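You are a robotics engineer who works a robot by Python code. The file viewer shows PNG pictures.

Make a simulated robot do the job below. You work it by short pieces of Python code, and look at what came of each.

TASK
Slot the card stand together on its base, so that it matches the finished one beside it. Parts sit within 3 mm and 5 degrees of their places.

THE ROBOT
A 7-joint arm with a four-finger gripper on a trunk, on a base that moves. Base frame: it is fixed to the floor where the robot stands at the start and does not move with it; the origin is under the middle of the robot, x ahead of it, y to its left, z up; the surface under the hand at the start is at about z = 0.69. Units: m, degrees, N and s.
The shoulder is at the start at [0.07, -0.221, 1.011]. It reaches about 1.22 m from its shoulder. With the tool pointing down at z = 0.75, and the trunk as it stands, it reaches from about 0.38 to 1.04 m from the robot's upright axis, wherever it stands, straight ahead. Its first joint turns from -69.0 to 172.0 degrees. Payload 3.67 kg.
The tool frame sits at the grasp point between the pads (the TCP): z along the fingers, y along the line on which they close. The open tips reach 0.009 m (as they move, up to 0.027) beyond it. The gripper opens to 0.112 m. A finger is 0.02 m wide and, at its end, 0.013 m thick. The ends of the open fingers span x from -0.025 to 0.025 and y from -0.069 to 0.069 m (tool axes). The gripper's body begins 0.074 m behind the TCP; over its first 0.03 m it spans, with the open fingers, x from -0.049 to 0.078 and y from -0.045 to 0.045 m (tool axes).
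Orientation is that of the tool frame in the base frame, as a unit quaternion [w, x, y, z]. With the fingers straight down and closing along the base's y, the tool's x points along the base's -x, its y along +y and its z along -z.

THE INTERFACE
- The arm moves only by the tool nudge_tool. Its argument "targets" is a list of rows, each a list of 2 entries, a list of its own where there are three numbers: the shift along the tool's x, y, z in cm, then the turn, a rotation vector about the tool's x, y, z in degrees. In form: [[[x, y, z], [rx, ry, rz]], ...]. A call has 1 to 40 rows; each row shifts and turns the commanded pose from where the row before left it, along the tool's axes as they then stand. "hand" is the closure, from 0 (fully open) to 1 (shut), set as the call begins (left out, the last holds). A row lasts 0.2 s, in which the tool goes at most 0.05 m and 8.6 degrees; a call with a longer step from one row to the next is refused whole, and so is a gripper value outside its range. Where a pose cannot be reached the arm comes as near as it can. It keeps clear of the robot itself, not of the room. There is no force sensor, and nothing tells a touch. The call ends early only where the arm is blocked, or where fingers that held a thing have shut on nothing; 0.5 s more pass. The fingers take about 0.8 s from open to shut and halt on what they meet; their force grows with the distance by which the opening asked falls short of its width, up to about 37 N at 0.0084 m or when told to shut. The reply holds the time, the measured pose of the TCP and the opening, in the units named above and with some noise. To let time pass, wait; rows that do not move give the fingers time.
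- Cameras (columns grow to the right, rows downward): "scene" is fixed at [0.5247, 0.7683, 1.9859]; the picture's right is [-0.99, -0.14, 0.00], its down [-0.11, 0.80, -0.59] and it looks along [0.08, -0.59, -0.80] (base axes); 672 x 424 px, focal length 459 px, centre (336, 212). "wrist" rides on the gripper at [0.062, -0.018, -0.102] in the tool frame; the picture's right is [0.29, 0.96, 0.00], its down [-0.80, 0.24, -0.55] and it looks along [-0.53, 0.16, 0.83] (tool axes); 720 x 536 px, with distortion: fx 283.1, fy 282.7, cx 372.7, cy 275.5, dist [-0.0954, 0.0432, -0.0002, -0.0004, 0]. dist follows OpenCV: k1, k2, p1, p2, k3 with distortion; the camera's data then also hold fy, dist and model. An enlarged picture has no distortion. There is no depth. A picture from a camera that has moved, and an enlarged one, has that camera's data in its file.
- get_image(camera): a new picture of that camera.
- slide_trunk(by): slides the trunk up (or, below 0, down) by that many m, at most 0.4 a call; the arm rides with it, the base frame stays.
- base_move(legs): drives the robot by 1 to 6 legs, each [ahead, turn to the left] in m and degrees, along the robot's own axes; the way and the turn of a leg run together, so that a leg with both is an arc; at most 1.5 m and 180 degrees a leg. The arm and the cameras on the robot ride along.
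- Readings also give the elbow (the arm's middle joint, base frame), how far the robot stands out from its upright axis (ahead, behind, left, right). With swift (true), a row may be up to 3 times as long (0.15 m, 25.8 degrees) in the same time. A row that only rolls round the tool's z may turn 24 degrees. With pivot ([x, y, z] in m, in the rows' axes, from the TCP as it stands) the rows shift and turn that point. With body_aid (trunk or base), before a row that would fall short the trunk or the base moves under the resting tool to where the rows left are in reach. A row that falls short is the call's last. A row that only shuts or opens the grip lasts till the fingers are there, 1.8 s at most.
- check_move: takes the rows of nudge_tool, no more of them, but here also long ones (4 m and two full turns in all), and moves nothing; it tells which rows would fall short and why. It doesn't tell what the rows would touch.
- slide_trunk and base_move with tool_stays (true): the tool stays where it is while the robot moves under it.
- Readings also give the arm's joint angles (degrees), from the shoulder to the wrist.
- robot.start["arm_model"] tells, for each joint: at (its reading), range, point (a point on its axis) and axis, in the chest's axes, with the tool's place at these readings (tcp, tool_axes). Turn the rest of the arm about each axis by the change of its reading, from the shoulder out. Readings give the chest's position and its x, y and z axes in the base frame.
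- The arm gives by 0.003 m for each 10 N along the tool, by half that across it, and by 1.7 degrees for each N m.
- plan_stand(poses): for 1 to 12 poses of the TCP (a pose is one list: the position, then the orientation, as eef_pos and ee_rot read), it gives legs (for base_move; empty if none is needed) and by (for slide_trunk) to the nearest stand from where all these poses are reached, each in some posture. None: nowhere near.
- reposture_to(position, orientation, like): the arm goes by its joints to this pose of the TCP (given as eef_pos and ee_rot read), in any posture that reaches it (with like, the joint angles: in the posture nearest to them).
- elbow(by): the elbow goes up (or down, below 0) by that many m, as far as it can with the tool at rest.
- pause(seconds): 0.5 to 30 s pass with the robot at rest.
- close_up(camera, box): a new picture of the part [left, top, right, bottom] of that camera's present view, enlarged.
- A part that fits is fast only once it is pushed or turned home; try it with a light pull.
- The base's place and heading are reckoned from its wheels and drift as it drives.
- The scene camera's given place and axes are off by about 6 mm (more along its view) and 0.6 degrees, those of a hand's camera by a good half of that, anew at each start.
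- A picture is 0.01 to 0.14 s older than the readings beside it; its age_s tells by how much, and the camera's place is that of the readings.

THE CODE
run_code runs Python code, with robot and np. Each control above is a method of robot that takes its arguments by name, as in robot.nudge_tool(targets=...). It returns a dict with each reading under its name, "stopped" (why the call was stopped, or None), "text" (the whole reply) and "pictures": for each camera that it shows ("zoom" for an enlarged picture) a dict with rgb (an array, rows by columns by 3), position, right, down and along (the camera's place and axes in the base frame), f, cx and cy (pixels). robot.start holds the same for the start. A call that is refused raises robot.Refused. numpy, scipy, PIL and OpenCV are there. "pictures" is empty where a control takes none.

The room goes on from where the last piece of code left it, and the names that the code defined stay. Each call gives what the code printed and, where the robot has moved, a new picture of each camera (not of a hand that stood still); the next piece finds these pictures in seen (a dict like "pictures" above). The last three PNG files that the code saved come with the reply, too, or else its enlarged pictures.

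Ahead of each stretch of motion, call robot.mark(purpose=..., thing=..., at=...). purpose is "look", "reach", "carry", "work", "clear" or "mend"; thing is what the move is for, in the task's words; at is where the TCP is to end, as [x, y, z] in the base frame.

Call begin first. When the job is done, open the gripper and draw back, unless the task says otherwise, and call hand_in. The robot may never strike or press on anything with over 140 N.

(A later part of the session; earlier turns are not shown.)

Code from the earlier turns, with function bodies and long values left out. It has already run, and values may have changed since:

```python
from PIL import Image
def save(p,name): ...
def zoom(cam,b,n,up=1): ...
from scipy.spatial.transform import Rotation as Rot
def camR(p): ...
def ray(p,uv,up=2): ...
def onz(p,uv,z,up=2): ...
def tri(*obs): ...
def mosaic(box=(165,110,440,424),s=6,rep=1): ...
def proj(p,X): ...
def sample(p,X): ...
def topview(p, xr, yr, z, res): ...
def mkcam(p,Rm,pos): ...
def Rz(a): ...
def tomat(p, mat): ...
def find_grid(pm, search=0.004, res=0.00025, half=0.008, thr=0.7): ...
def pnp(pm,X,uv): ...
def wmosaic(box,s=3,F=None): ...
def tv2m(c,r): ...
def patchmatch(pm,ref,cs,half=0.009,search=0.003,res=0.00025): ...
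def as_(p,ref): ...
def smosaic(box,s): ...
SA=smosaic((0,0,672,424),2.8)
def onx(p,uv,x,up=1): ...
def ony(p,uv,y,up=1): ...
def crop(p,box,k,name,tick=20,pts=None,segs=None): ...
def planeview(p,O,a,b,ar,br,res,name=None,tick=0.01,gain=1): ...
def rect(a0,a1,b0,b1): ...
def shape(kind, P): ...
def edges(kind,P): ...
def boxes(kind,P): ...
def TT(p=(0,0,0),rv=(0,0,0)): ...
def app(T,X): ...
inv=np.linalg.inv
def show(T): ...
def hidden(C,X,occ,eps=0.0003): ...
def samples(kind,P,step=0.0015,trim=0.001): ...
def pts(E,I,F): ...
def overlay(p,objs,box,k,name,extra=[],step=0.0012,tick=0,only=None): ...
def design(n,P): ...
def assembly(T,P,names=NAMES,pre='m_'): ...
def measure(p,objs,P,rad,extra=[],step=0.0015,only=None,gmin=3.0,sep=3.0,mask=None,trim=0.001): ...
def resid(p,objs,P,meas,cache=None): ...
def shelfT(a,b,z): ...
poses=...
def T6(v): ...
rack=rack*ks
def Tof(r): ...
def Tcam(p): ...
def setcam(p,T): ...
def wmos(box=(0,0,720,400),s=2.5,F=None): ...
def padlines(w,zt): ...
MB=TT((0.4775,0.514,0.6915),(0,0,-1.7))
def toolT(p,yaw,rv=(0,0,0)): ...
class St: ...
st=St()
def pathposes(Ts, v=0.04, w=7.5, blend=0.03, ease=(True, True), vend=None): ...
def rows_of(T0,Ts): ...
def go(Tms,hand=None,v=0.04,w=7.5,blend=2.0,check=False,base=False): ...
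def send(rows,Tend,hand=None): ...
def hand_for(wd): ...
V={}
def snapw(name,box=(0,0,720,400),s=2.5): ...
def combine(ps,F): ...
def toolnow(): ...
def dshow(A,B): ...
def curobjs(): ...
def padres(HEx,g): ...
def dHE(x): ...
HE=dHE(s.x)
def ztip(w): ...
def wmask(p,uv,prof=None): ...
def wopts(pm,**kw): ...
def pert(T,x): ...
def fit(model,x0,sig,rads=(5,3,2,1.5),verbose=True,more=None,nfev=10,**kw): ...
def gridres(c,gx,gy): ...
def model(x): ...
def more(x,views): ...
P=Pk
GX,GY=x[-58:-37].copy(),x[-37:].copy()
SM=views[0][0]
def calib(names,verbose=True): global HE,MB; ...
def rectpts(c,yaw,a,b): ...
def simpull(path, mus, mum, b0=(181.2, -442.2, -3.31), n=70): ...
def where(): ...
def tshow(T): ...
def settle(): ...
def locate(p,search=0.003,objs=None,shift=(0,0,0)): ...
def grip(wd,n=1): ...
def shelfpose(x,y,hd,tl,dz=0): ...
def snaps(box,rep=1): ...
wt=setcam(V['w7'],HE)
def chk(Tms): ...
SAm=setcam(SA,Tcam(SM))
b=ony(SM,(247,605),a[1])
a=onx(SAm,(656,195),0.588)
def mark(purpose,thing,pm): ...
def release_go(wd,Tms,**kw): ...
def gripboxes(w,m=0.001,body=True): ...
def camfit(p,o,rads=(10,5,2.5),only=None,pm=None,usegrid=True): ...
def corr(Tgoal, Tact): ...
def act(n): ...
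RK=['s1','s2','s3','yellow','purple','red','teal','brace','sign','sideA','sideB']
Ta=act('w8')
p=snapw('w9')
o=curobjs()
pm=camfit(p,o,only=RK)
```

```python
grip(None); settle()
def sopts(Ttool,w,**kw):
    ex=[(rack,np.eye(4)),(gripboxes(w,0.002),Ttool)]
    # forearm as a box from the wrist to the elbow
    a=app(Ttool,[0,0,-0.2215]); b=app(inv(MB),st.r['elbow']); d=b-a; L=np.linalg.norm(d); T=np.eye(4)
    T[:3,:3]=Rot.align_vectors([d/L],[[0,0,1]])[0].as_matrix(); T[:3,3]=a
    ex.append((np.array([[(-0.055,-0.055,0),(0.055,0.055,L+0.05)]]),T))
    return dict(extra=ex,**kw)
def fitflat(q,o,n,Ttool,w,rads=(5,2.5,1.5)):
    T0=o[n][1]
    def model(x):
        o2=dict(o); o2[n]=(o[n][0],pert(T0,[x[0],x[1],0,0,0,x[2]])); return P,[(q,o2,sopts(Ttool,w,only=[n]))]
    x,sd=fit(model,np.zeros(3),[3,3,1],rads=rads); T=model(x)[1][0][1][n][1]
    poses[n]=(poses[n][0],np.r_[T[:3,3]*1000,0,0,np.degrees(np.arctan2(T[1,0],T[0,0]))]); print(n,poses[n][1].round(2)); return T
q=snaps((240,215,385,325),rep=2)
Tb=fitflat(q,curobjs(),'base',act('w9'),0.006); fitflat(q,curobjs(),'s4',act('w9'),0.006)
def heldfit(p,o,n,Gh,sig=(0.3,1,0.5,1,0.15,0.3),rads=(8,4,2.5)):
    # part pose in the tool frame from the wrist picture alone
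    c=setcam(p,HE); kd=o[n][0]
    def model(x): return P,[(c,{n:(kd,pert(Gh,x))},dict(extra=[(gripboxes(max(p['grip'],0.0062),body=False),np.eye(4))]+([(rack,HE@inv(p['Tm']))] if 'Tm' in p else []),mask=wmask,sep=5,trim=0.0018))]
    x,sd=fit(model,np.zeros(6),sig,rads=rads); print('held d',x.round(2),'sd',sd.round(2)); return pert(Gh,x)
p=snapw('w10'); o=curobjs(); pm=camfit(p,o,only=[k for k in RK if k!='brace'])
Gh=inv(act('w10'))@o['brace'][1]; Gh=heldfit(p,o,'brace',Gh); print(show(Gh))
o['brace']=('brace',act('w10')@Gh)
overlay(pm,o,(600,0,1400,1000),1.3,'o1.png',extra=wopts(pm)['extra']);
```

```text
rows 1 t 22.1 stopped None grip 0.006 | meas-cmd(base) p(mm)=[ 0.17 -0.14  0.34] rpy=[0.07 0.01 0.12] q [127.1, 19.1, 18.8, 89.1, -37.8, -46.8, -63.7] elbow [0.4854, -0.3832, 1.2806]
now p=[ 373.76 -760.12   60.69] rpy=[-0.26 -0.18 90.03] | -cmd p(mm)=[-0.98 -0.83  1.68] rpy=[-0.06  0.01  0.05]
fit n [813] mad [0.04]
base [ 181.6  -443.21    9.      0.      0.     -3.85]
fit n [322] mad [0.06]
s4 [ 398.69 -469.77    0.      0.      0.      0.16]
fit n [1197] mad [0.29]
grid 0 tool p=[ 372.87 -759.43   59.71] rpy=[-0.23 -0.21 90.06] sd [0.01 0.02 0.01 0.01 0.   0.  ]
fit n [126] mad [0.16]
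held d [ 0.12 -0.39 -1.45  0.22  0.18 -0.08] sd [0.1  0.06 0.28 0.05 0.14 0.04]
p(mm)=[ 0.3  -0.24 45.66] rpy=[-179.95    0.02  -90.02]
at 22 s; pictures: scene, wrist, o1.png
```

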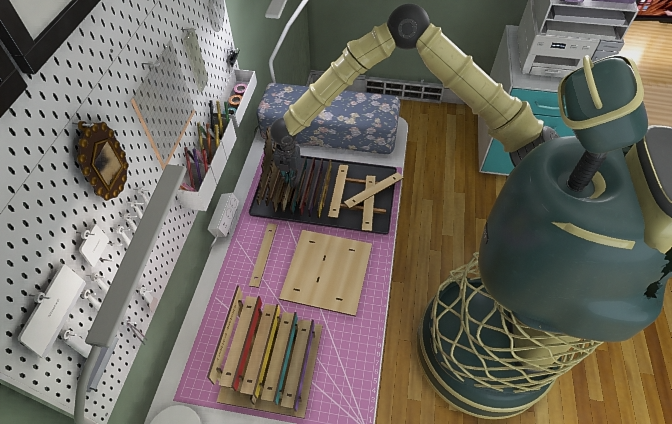

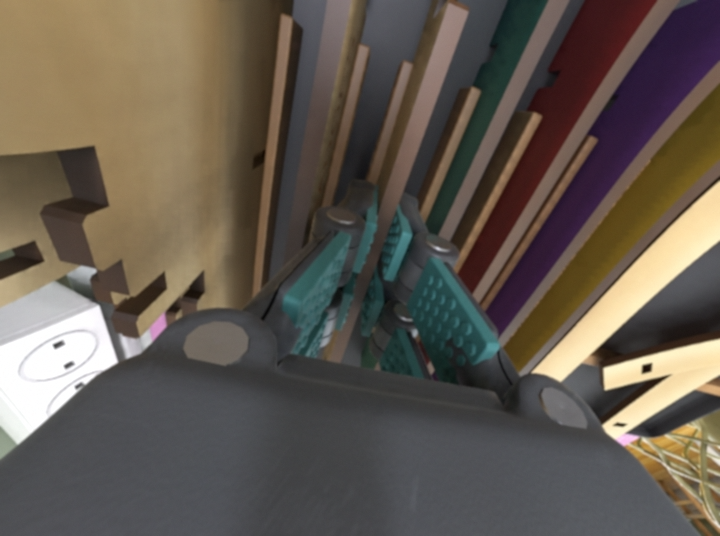

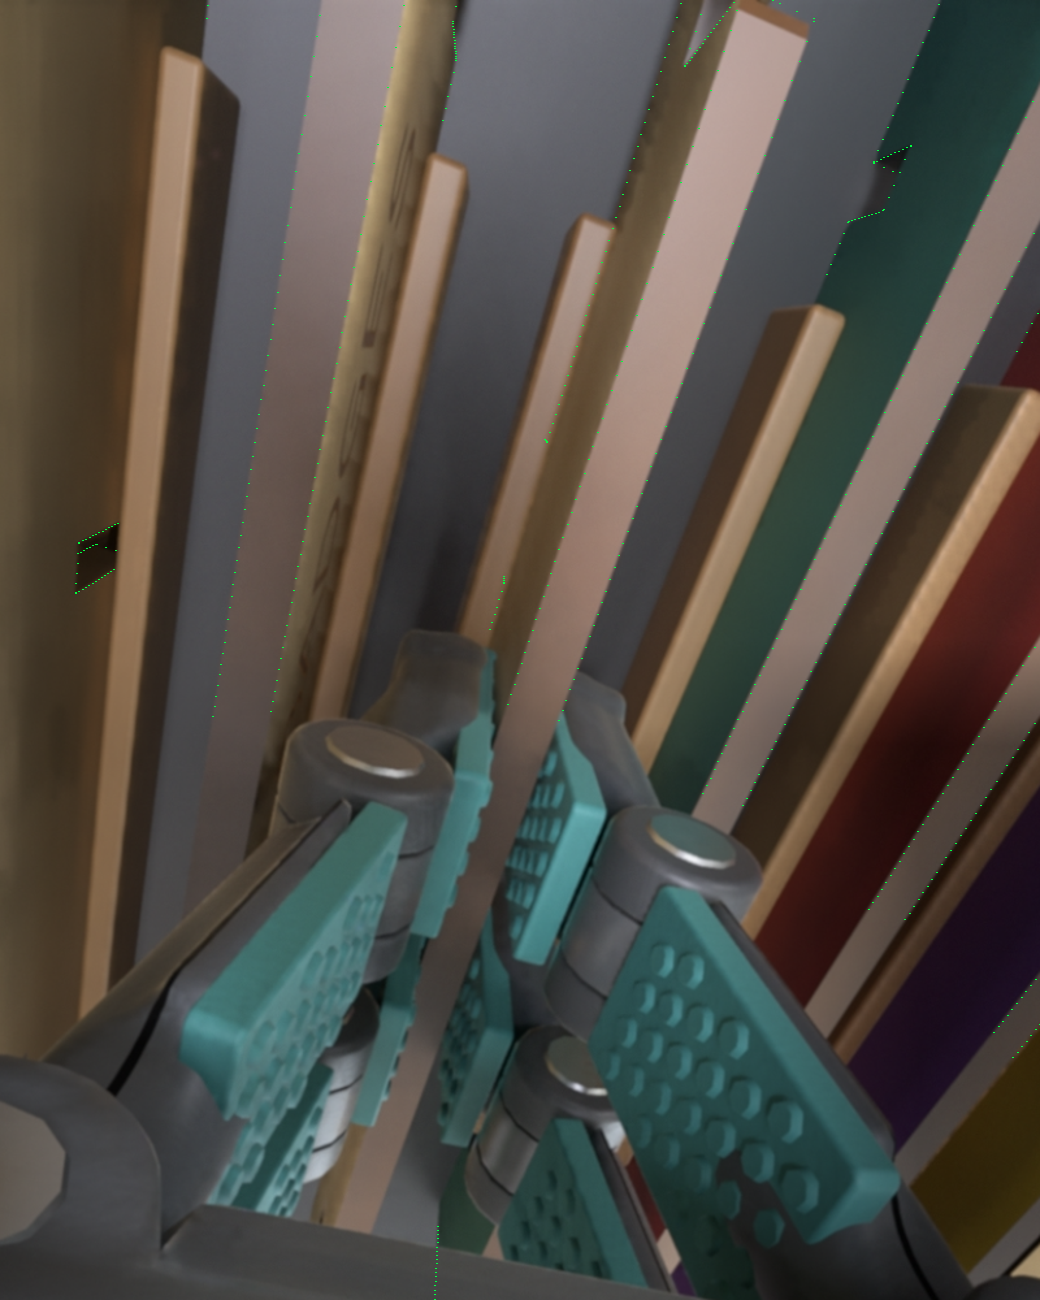

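```python
o=curobjs(); Gh=inv(act('w10'))@o['brace'][1]; Gh=heldfit(V['w10'],o,'brace',Gh,sig=(0.02,1,0.02,1,0.01,0.3)); print(show(Gh))
def up(T,dz,dx=0,dy=0): return TT((dx,dy,dz))@T
def target(n): return T6(poses['base'][1])@design(n,P)[1]
C=inv(MB)@st.cmd; Tg=target('brace')@inv(Gh); print(tshow(Tg))
mark('carry','brace',Tg[:3,3])
go([up(C,0.04),up(C,0.08),up(Tg,0.075,0.01,-0.02),up(Tg,0.04),up(Tg,0.021)],v=[0.02,0.03,0.04,0.02,0.01]); settle()
def jointfit(p,q,o,n,Gh,fixed,sigG=(0.15,0.5,0.15,0.5,0.05,0.2),rads=(5,2.5,1.5),movebase=None,sigB=(0.3,0.3,0.1)):
    pm=camfit(p,{**o,n:(o[n][0],inv(MB)@p['tool']@Gh)},only=fixed); T0=Tcam(pm); kd=o[n][0]; w=max(p['grip'],0.0062); Tb0=o['base'][1]
    def model(x):
        c=setcam(pm,pert(T0,x[:6])); Tt=Tcam(c)@inv(HE); o2=dict(o); D=pert(Tb0,[x[12],x[13],0,0,0,x[14]])@inv(Tb0)
        for k in movebase or ['base']: o2[k]=(o[k][0],D@o[k][1])
        o2[n]=(kd,Tt@pert(Gh,x[6:12]))
        return P,[(c,o2,wopts(c,sep=5,only=fixed+[n],k=1.6,trim=0.0017)),(q,o2,sopts(Tt,w,only=fixed+[n],trim=0.0015))]
    x,sd=fit(model,np.zeros(15),[1]*3+[0.1]*3+list(sigG)+list(sigB),rads=rads,more=lambda x,v:gridres(v[0][0],GX,GY))
    vs=model(x)[1]; p['Tm']=Tcam(vs[0][0]); print('cam',x[:6].round(2),'held',x[6:12].round(2),'sd',sd[6:12].round(2),'base',x[12:].round(2))
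    return vs,pert(Gh,x[6:12])
def err(o,n,dn):
    E=inv(o['base'][1]@design(dn,P)[1])@o[n][1]; print('ERR',n,show(E)); return E
p=snapw('w11'); q=snaps((262,200,385,325))
vs,Gh2=jointfit(p,q,curobjs(),'brace',Gh,['base','s4','m_base']); err(vs[0][1],'brace','brace')
overlay(vs[0][0],vs[0][1],None,0.9,'o1.png',extra=vs[0][2]['extra']); overlay(q,vs[0][1],None,1.7,'o2.png',extra=vs[1][2]['extra']);
```

```text
fit n [130] mad [0.5]
held d [ 0.02 -0.12 -0.01  0.38 -0.   -0.23] sd [0.02 0.07 0.02 0.04 0.01 0.04]
p(mm)=[ 0.19  0.02 47.1 ] rpy=[-179.77    0.17  -90.18]
p=[ 201.74 -444.19   56.1 ] rpy=[-0.21  0.19 85.97]
rows 18 t 23.3 stopped stopped in row 5: the held thing left the tool; the commanded pose is now the measured one grip 0.0 | meas-cmd(base) p(mm)=[ 158.08 -309.04   50.74] rpy=[-0.21 -0.58  4.29] q [132.3, 19.0, 19.6, 90.0, -36.1, -51.3, -64.0] elbow [0.4602, -0.3812, 1.3224]
now p=[ 368.54 -748.78  128.83] rpy=[-0.28 -0.31 90.08] | -cmd p(mm)=[ 156.71 -309.89   51.82] rpy=[-0.1  -0.47  4.11]
fit n [0] mad [None]
grid 3 tool p=[ 369.39 -749.56  128.58] rpy=[-0.31 -0.3  90.01] sd [0.81 0.67 0.71 0.13 0.11 0.11]
fit n [58, 911] mad [0.07, 0.06]
cam [ 0.02  0.03 -0.04  0.    0.01 -0.01] held [ 0.03  1.23  0.01 -0.94  0.    0.21] sd [0.15 0.08 0.15 0.05 0.05 0.06] base [-0.02 -0.    0.  ]
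ERR brace p(mm)=[ 186.97 -293.55   72.43] rpy=[-0.08  0.49  3.8 ]
at 23 s; pictures: scene, wrist, o1.png, o2.png
```

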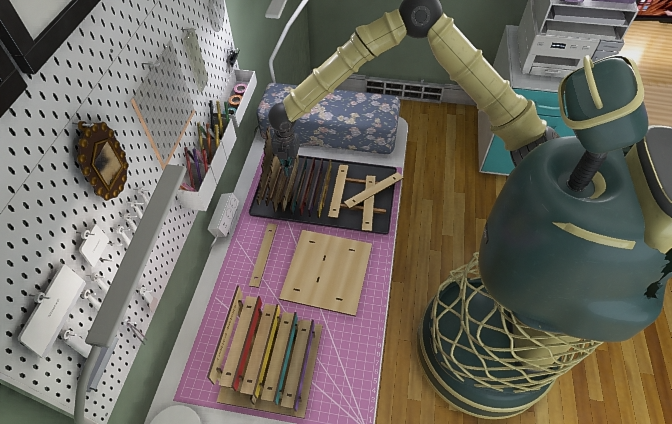

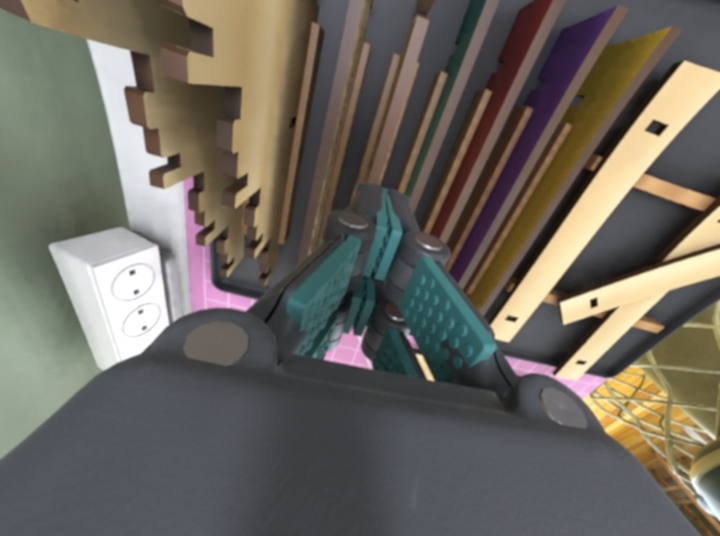

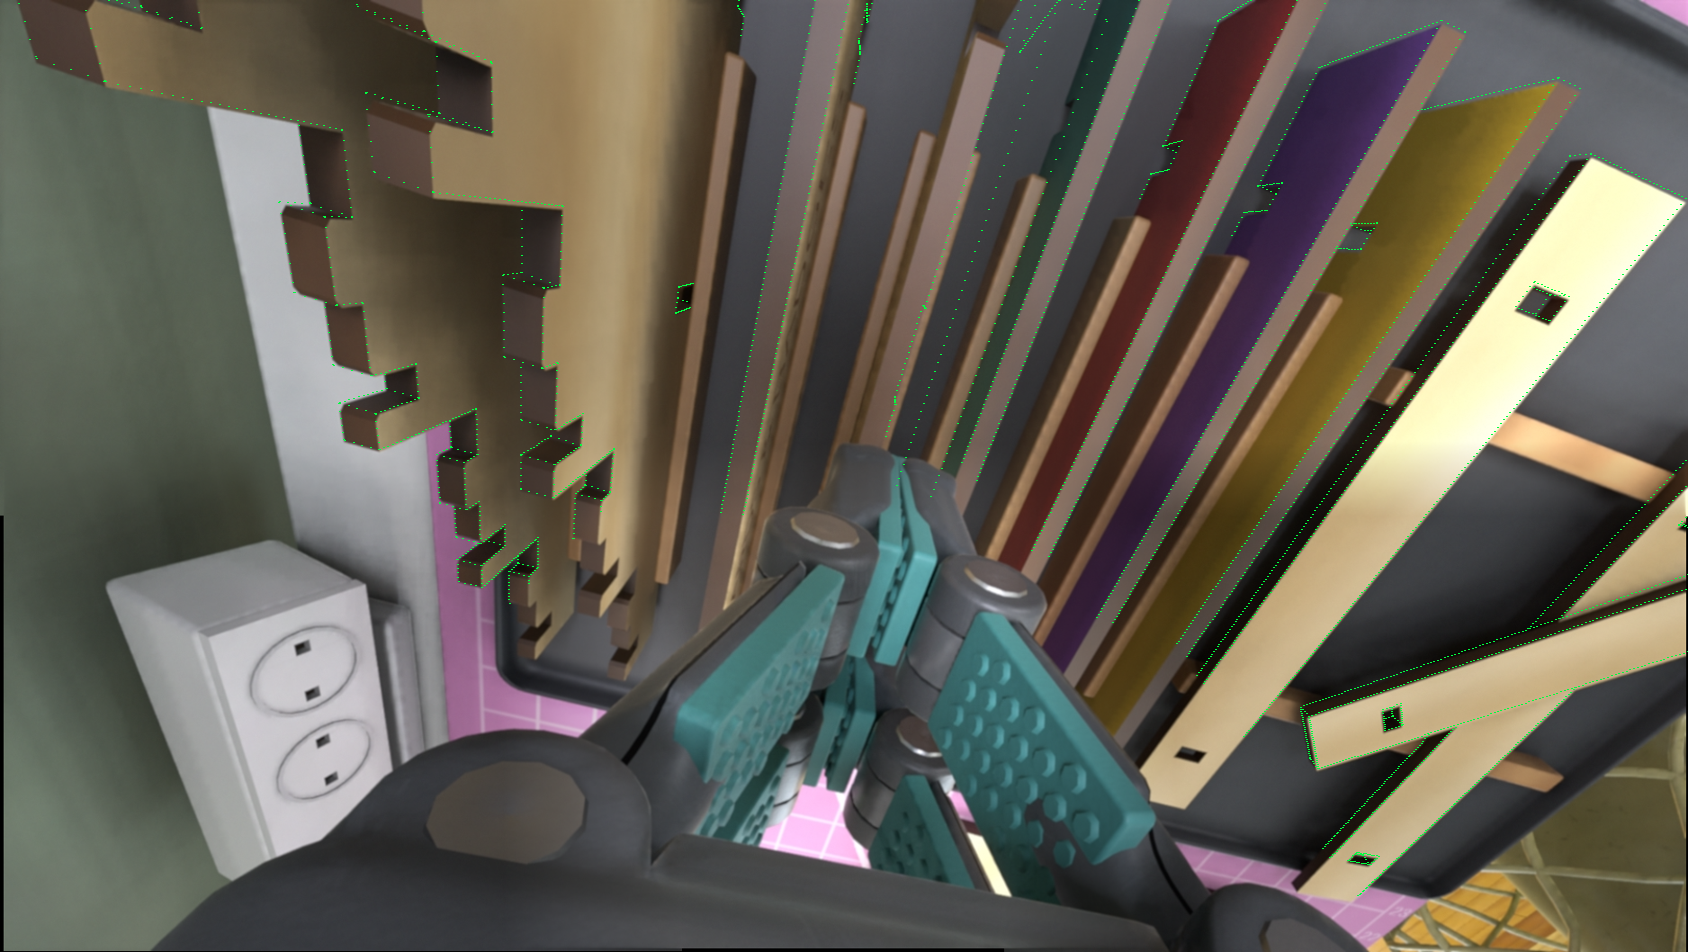

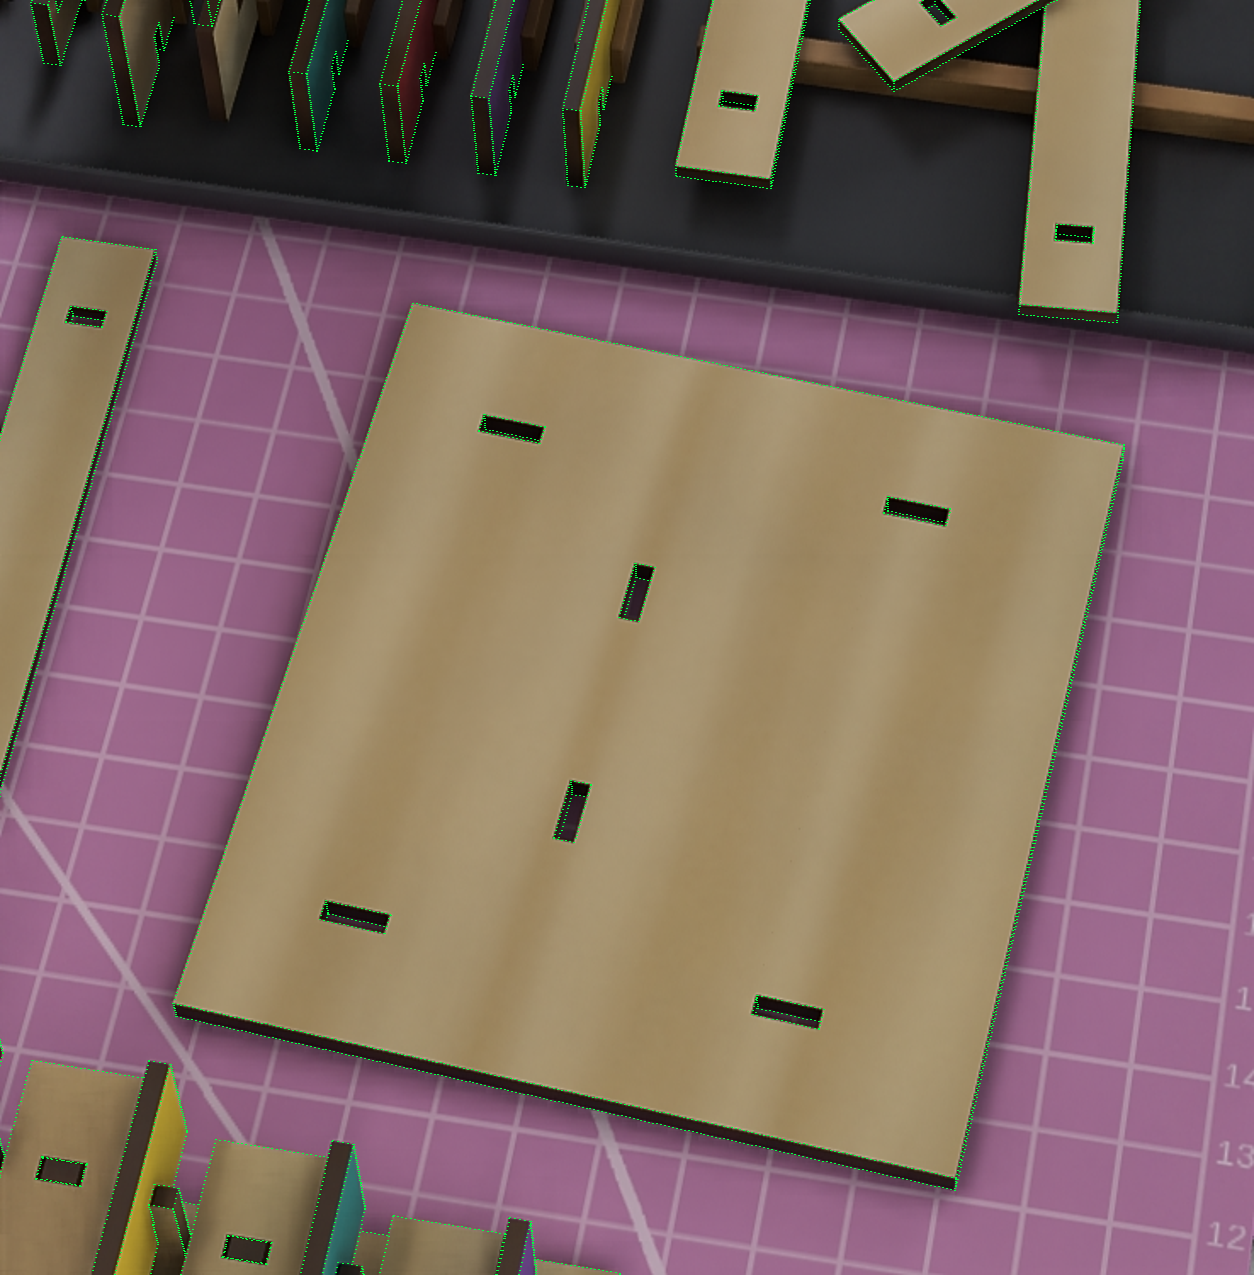

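```python
print(st.r['text'])
st.cmd=Tof(st.r)
p=V['w11']; o=curobjs(); pm=camfit(p,o,only=[k for k in RK if k!='brace'])
q=snaps((240,120,410,240))
def posefit(views,o,n,sig=(1,1,1,0.5,1,0.3),rads=(5,2.5,1.5)):
    T0=o[n][1]
    def model(x):
        o2=dict(o); o2[n]=(o[n][0],pert(T0,x)); return P,[(c,o2,{**op,'only':[n]}) for c,op in views]
    x,sd=fit(model,np.zeros(6),sig,rads=rads); print(n,'d',x.round(2),'sd',sd.round(2)); return pert(T0,x)
for n in('brace','sign','teal','sideA'): posefit([(pm,wopts(pm,k=1.6,sep=5,trim=0.0017)),(q,sopts(act('w11'),0.001))],o,n)
overlay(q,o,None,1.7,'o2.png',extra=sopts(act('w11'),0.001)['extra'])
zoom('wrist',[290,0,560,200],'g1',2); zoom('wrist',[270,170,500,370],'g2',1.5);
```

```text
t: 23.3
eef_pos: [0.8308, -0.2396, 0.8205]
ee_rot: [0.0, -0.697, 0.717, -0.005]
grip_width: 0.0
joint angles: [132.3, 19.0, 19.6, 90.0, -36.1, -51.3, -64.0]
elbow: [0.4602, -0.3812, 1.3224]
joints allow a turn about the tool's z of: [220.0, -120.0]
trunk travel left (down, up): [-0.458, 0.382]
robot x, y, heading: [0.0025, -0.0035, 0.0]
stands out: [0.896, 0.28, 0.3, 0.466]
chest position: [-0.0001, -0.0007, 1.01]
chest axes: [[1.0, 0.0, 0.0], [0.0, 1.0, -0.0001], [0.0, 0.0001, 1.0]]
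stopped in row 5: the held thing left the tool; the commanded pose is now the measured one
fit n [2286] mad [0.22]
grid 3 tool p=[ 369.4  -750.12  128.35] rpy=[-0.23 -0.38 90.11] sd [0.02 0.02 0.01 0.01 0.01 0.  ]
fit n [190, 270] mad [0.14, 0.06]
brace d [-0.08 -0.75 -0.    0.04  0.02  0.17] sd [0.03 0.18 0.19 0.13 0.04 0.03]
fit n [157, 286] mad [0.04, 0.08]
sign d [-0.17  0.32  0.87 -0.06  0.09 -0.01] sd [0.09 0.21 0.32 0.15 0.07 0.02]
fit n [164, 411] mad [0.26, 0.05]
teal d [ 0.04 -0.01  0.24 -0.03  0.04 -0.02] sd [0.03 0.07 0.12 0.08 0.05 0.02]
fit n [178, 312] mad [0.2, 0.13]
sideA d [ 0.01  0.06  0.08  0.02 -0.02 -0.02] sd [0.04 0.04 0.07 0.02 0.03 0.02]
g1 {'f': 711.7, 'cx': 221.0, 'cy': 731.9, 'rgb': (540, 720, 3)}
g2 {'f': 741.5, 'cx': 325.8, 'cy': 284.8, 'rgb': (540, 720, 3)}
at 23 s; pictures: o2.png, g1.png, g2.png
```

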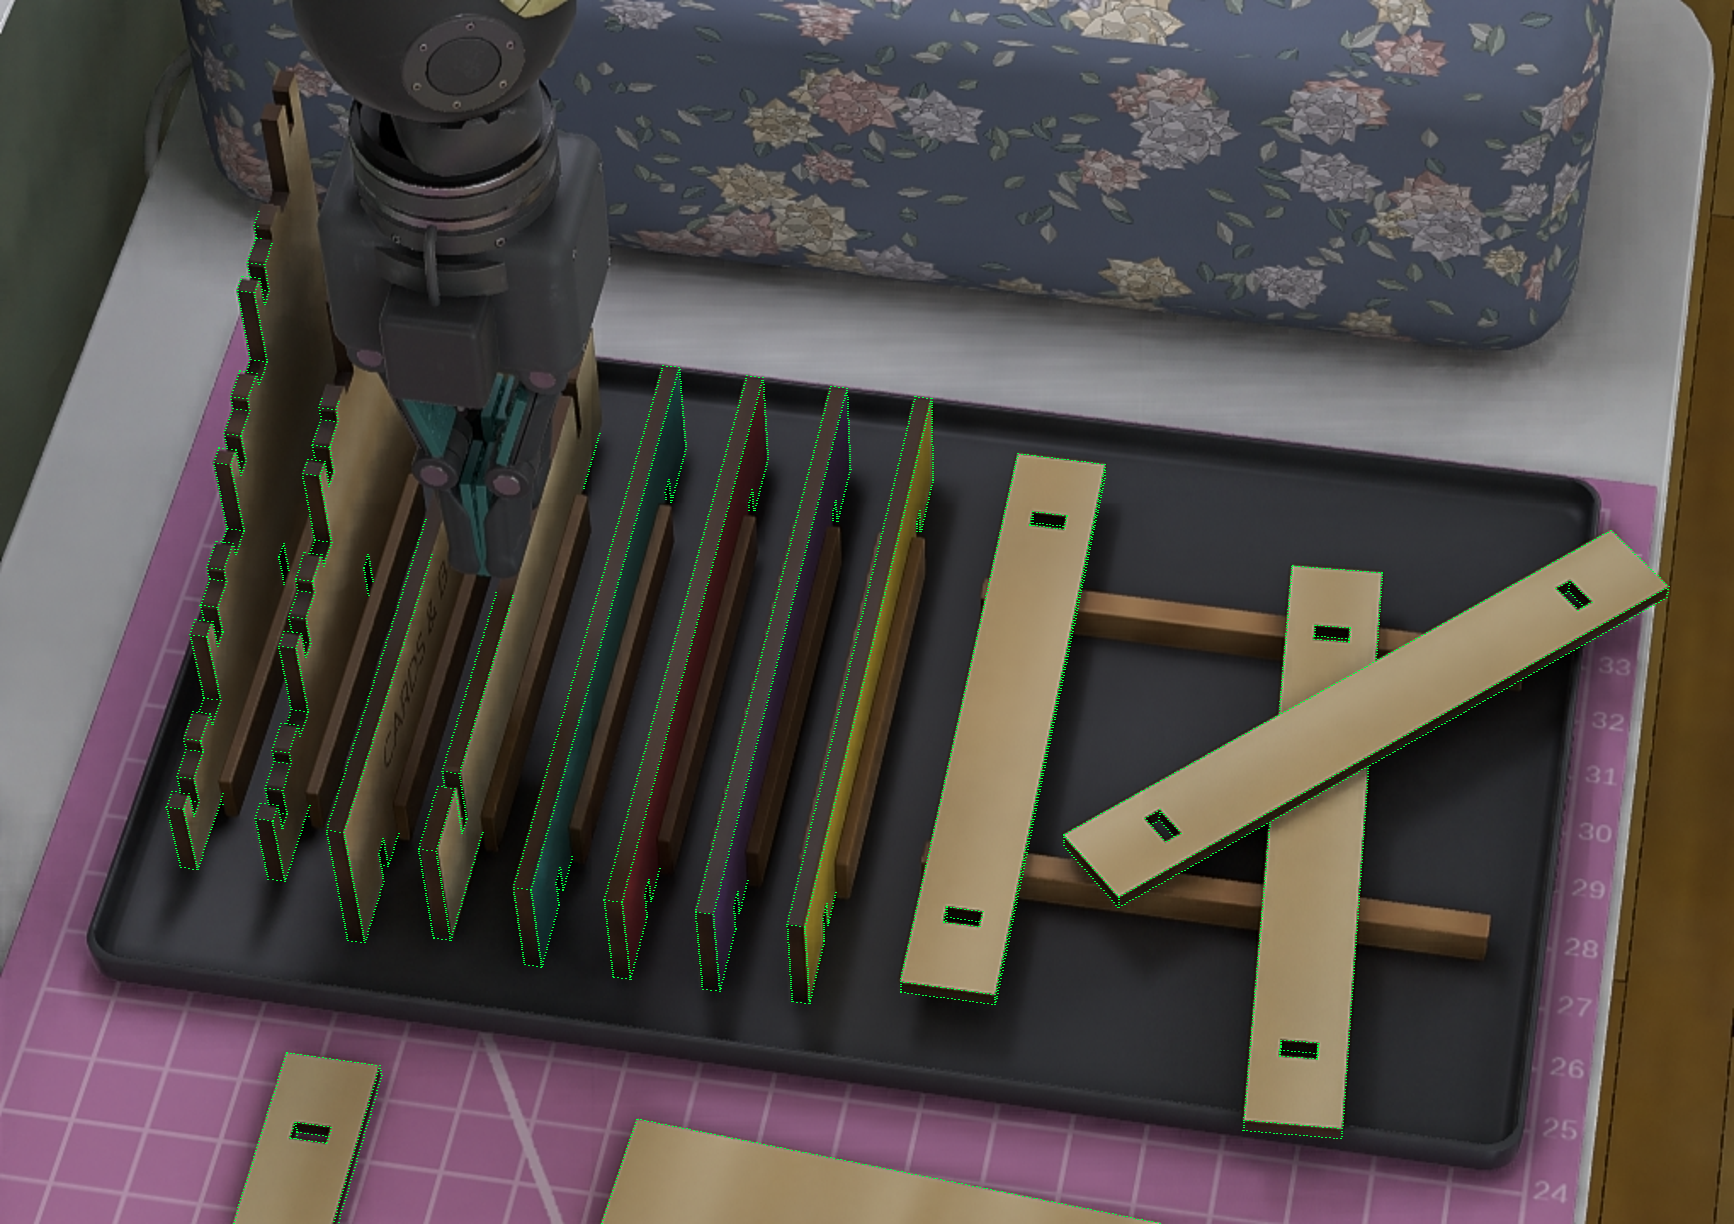

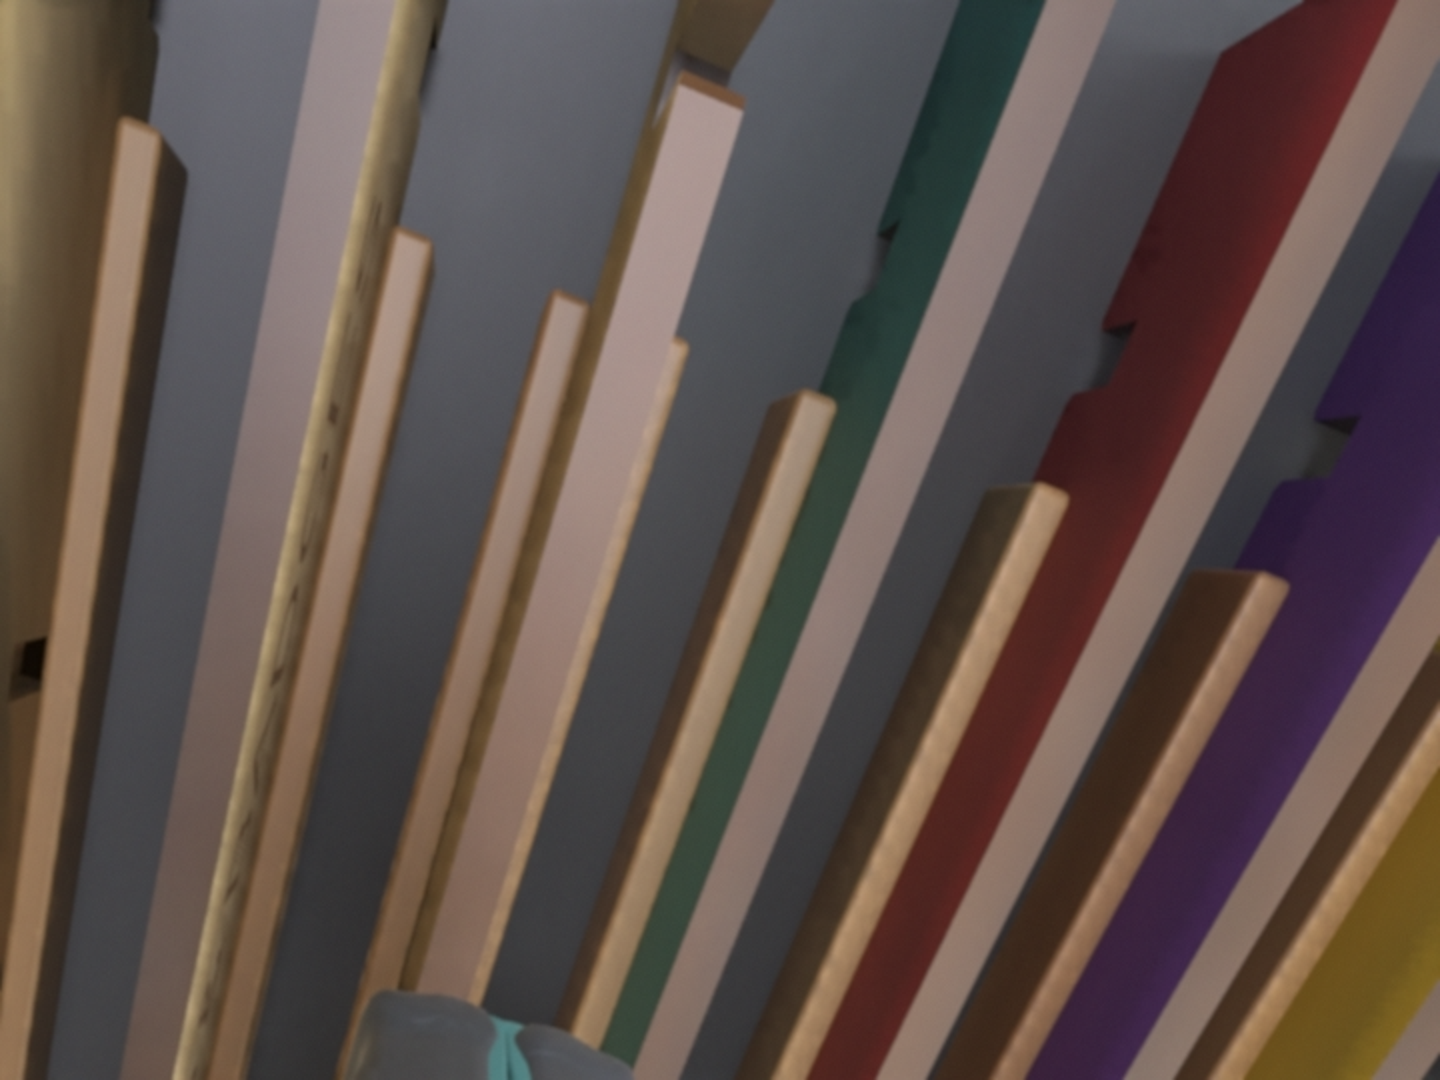

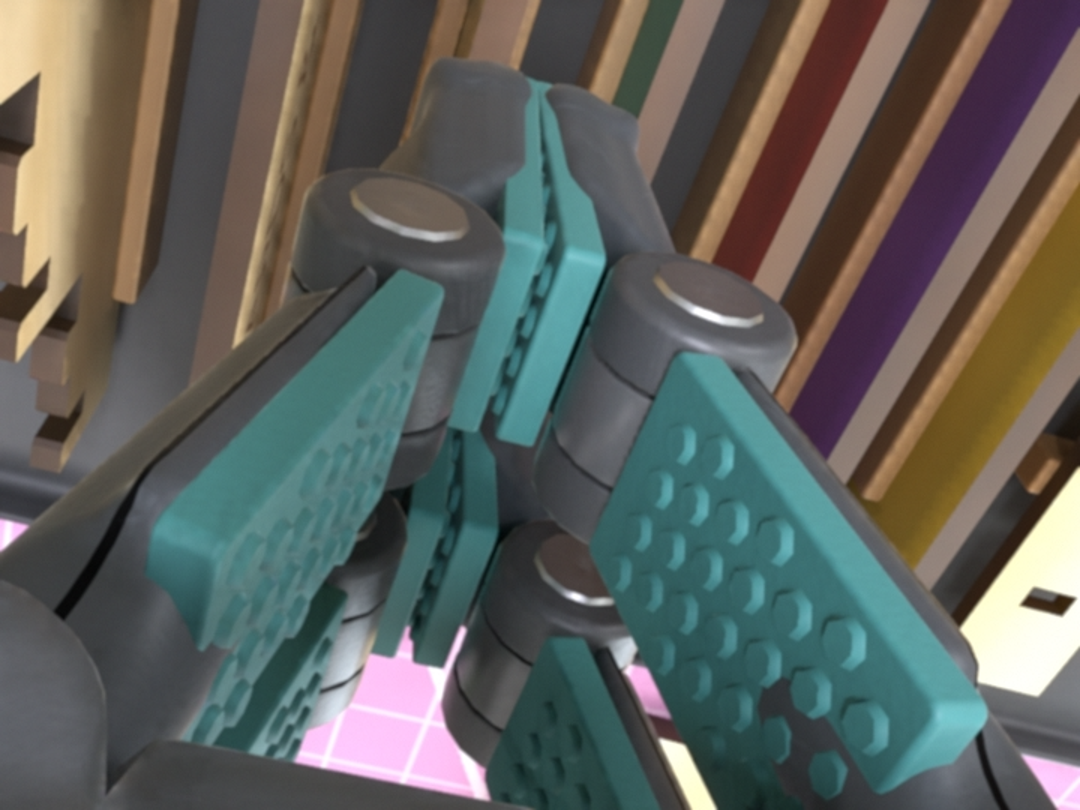

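```python
def send(rows,Tend,hand=None):
    kw={} if hand is None else dict(hand=float(hand))
    r=robot.nudge_tool(targets=rows,**kw); st.cmd=Tend; st.r=r; st.log.append((Tend,Tof(r),r['grip_width'],r['joint angles']))
    print('rows',len(rows),'t',r['t'],'stopped',r['stopped'],'grip',r['grip_width'],'| m-c',dshow(Tof(r),Tend),'q',r['joint angles'],'chest',r['chest position'])
    if r['stopped']:
        st.cmd=Tof(r); raise RuntimeError(r['stopped'])
    return r
mark('mend','brace',(0.373,-0.76,0.058))
go([toolT((0.3735,-0.7603,0.112),90),toolT((0.3738,-0.7603,0.097),90)],hand=hand_for(0.017),v=0.012); settle()
p=snapw('w12'); o=curobjs(); pm=camfit(p,o,only=[k for k in RK if k!='brace'])
Ta=act('w12')
if abs(Ta[0,3]-0.3729)<0.003:
    go([corr(toolT((0.3729,-0.7603,0.057),90),Ta)],v=0.012); settle()
    p=snapw('w13'); pm=camfit(p,o,only=[k for k in RK if k!='brace'])
```

```text
rows 5 t 24.8 stopped None grip 0.0169 | m-c p(mm)=[-1.   -2.15  1.85] rpy=[ 0.18 -0.18  0.26] q [130.0, 19.9, 19.0, 89.2, -36.5, -49.6, -65.1] chest [0.0001, -0.0011, 1.01]
now p=[ 374.3  -763.17   97.81] rpy=[ 0.22 -0.16 90.07] | -cmd p(mm)=[ 0.4  -2.88  0.81] rpy=[ 0.21 -0.16  0.07]
fit n [1983] mad [0.24]
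grid 2 tool p=[ 373.28 -763.35   98.42] rpy=[ 0.26 -0.09 90.06] sd [0.02 0.01 0.01 0.01 0.   0.  ]
rows 6 t 26.4 stopped None grip 0.0169 | m-c p(mm)=[ 0.49 -0.19  0.07] rpy=[ 0.2   0.12 -0.16] q [126.8, 18.7, 18.4, 88.8, -36.9, -46.8, -64.2] chest [0.0002, -0.001, 1.01]
now p=[ 373.72 -758.32   56.37] rpy=[-0.06  0.31 89.68] | -cmd p(mm)=[ 0.27 -1.09  0.79] rpy=[ 0.21  0.2  -0.26]
fit n [1035] mad [0.31]
grid 0 tool p=[ 372.95 -759.37   56.44] rpy=[-0.12  0.29 89.69] sd [0.02 0.02 0.01 0.01 0.01 0.  ]
at 26 s; pictures: scene, wrist, 247_zoom.png, 248_zoom.png, 249_zoom.png
```

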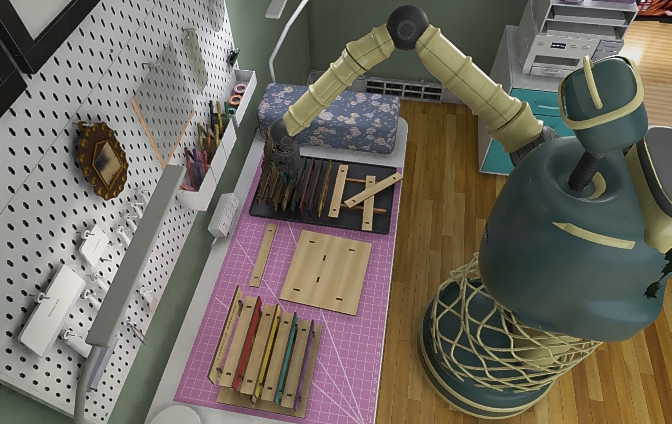

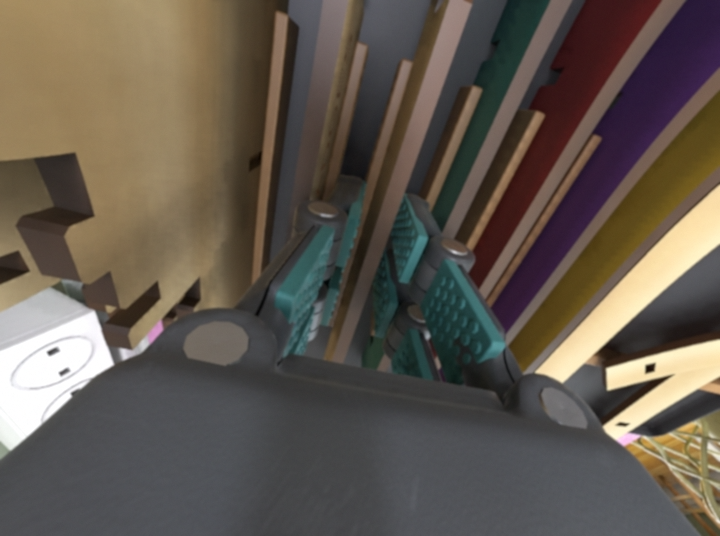

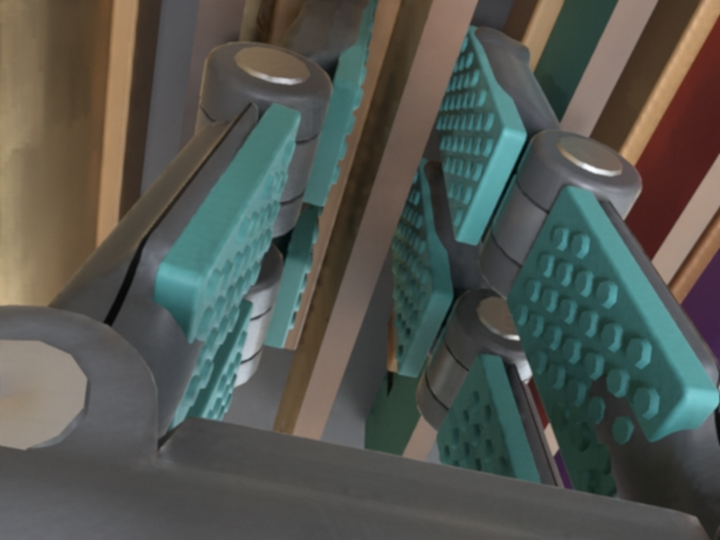

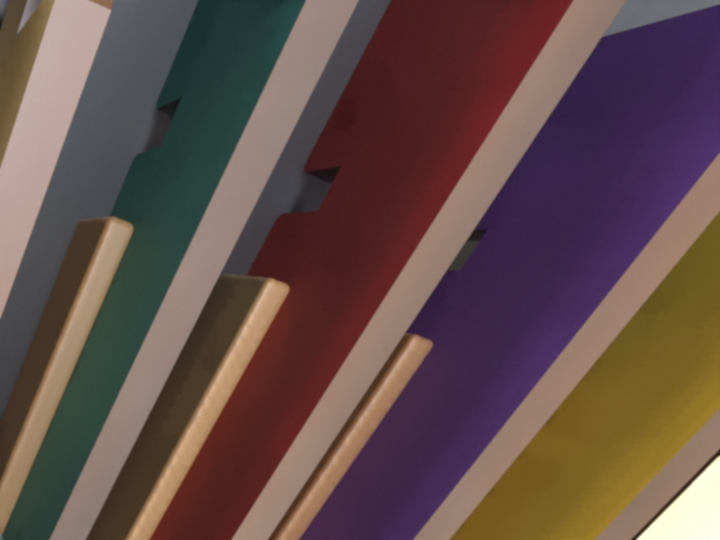

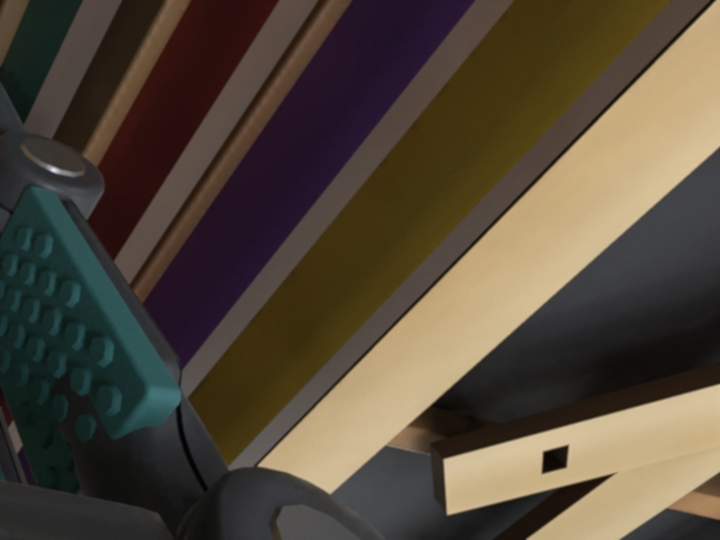

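```python
poses['brace']=('brace',np.array([372.85,-760.5,12.6,0,0,0.17]))
grip(None,3); settle()
RKb=[k for k in RK if k!='brace']
p=snapw('w14'); o=curobjs(); pm=camfit(p,o,only=RKb); Gh=inv(act('w14'))@o['brace'][1]
a=overlay(pm,o,(700,0,1400,900),1,None,extra=wopts(pm)['extra'])
C=inv(MB)@st.cmd
mark('carry','brace',Tg[:3,3])
go([up(C,0.008)],v=0.003); settle()
p=snapw('w15'); pm=camfit(p,o,only=RKb); o['brace']=('brace',act('w15')@Gh)
b=overlay(pm,o,(700,0,1400,900),1,None,extra=wopts(pm)['extra']); Image.fromarray(np.hstack([a,b])).save('o1.png')
q=snaps((240,140,352,225)); overlay(q,o,None,2,'o2.png',extra=sopts(act('w15'),0.006)['extra']);
```

```text
rows 3 t 27.4 stopped None grip 0.006 | m-c p(mm)=[ 0.69 -0.99  0.87] rpy=[ 0.2   0.12 -0.16] q [126.8, 18.8, 18.4, 88.8, -36.8, -46.9, -64.2] chest [0.0002, -0.0012, 1.01]
now p=[ 373.06 -760.64   55.42] rpy=[-0.16  0.21 89.69] | -cmd p(mm)=[-0.48 -3.38 -0.16] rpy=[ 0.1   0.11 -0.25]
fit n [1024] mad [0.3]
grid 0 tool p=[ 373.04 -759.75   56.45] rpy=[-0.09  0.31 89.69] sd [0.02 0.02 0.01 0.01 0.01 0.  ]
rows 5 t 28.7 stopped None grip 0.006 | m-c p(mm)=[-0.31  0.3   0.87] rpy=[ 0.2   0.12 -0.16] q [127.4, 18.8, 18.5, 88.9, -36.7, -47.3, -64.3] chest [0.0001, -0.0012, 1.01]
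now p=[ 373.18 -758.9    63.86] rpy=[-0.13  0.25 89.74] | -cmd p(mm)=[-0.3  -1.65  0.28] rpy=[ 0.13  0.15 -0.2 ]
fit n [1312] mad [0.28]
grid 0 tool p=[ 372.35 -759.07   63.38] rpy=[-0.08  0.27 89.78] sd [0.01 0.02 0.01 0.01 0.   0.  ]
at 29 s; pictures: scene, wrist, o1.png, o2.png
```

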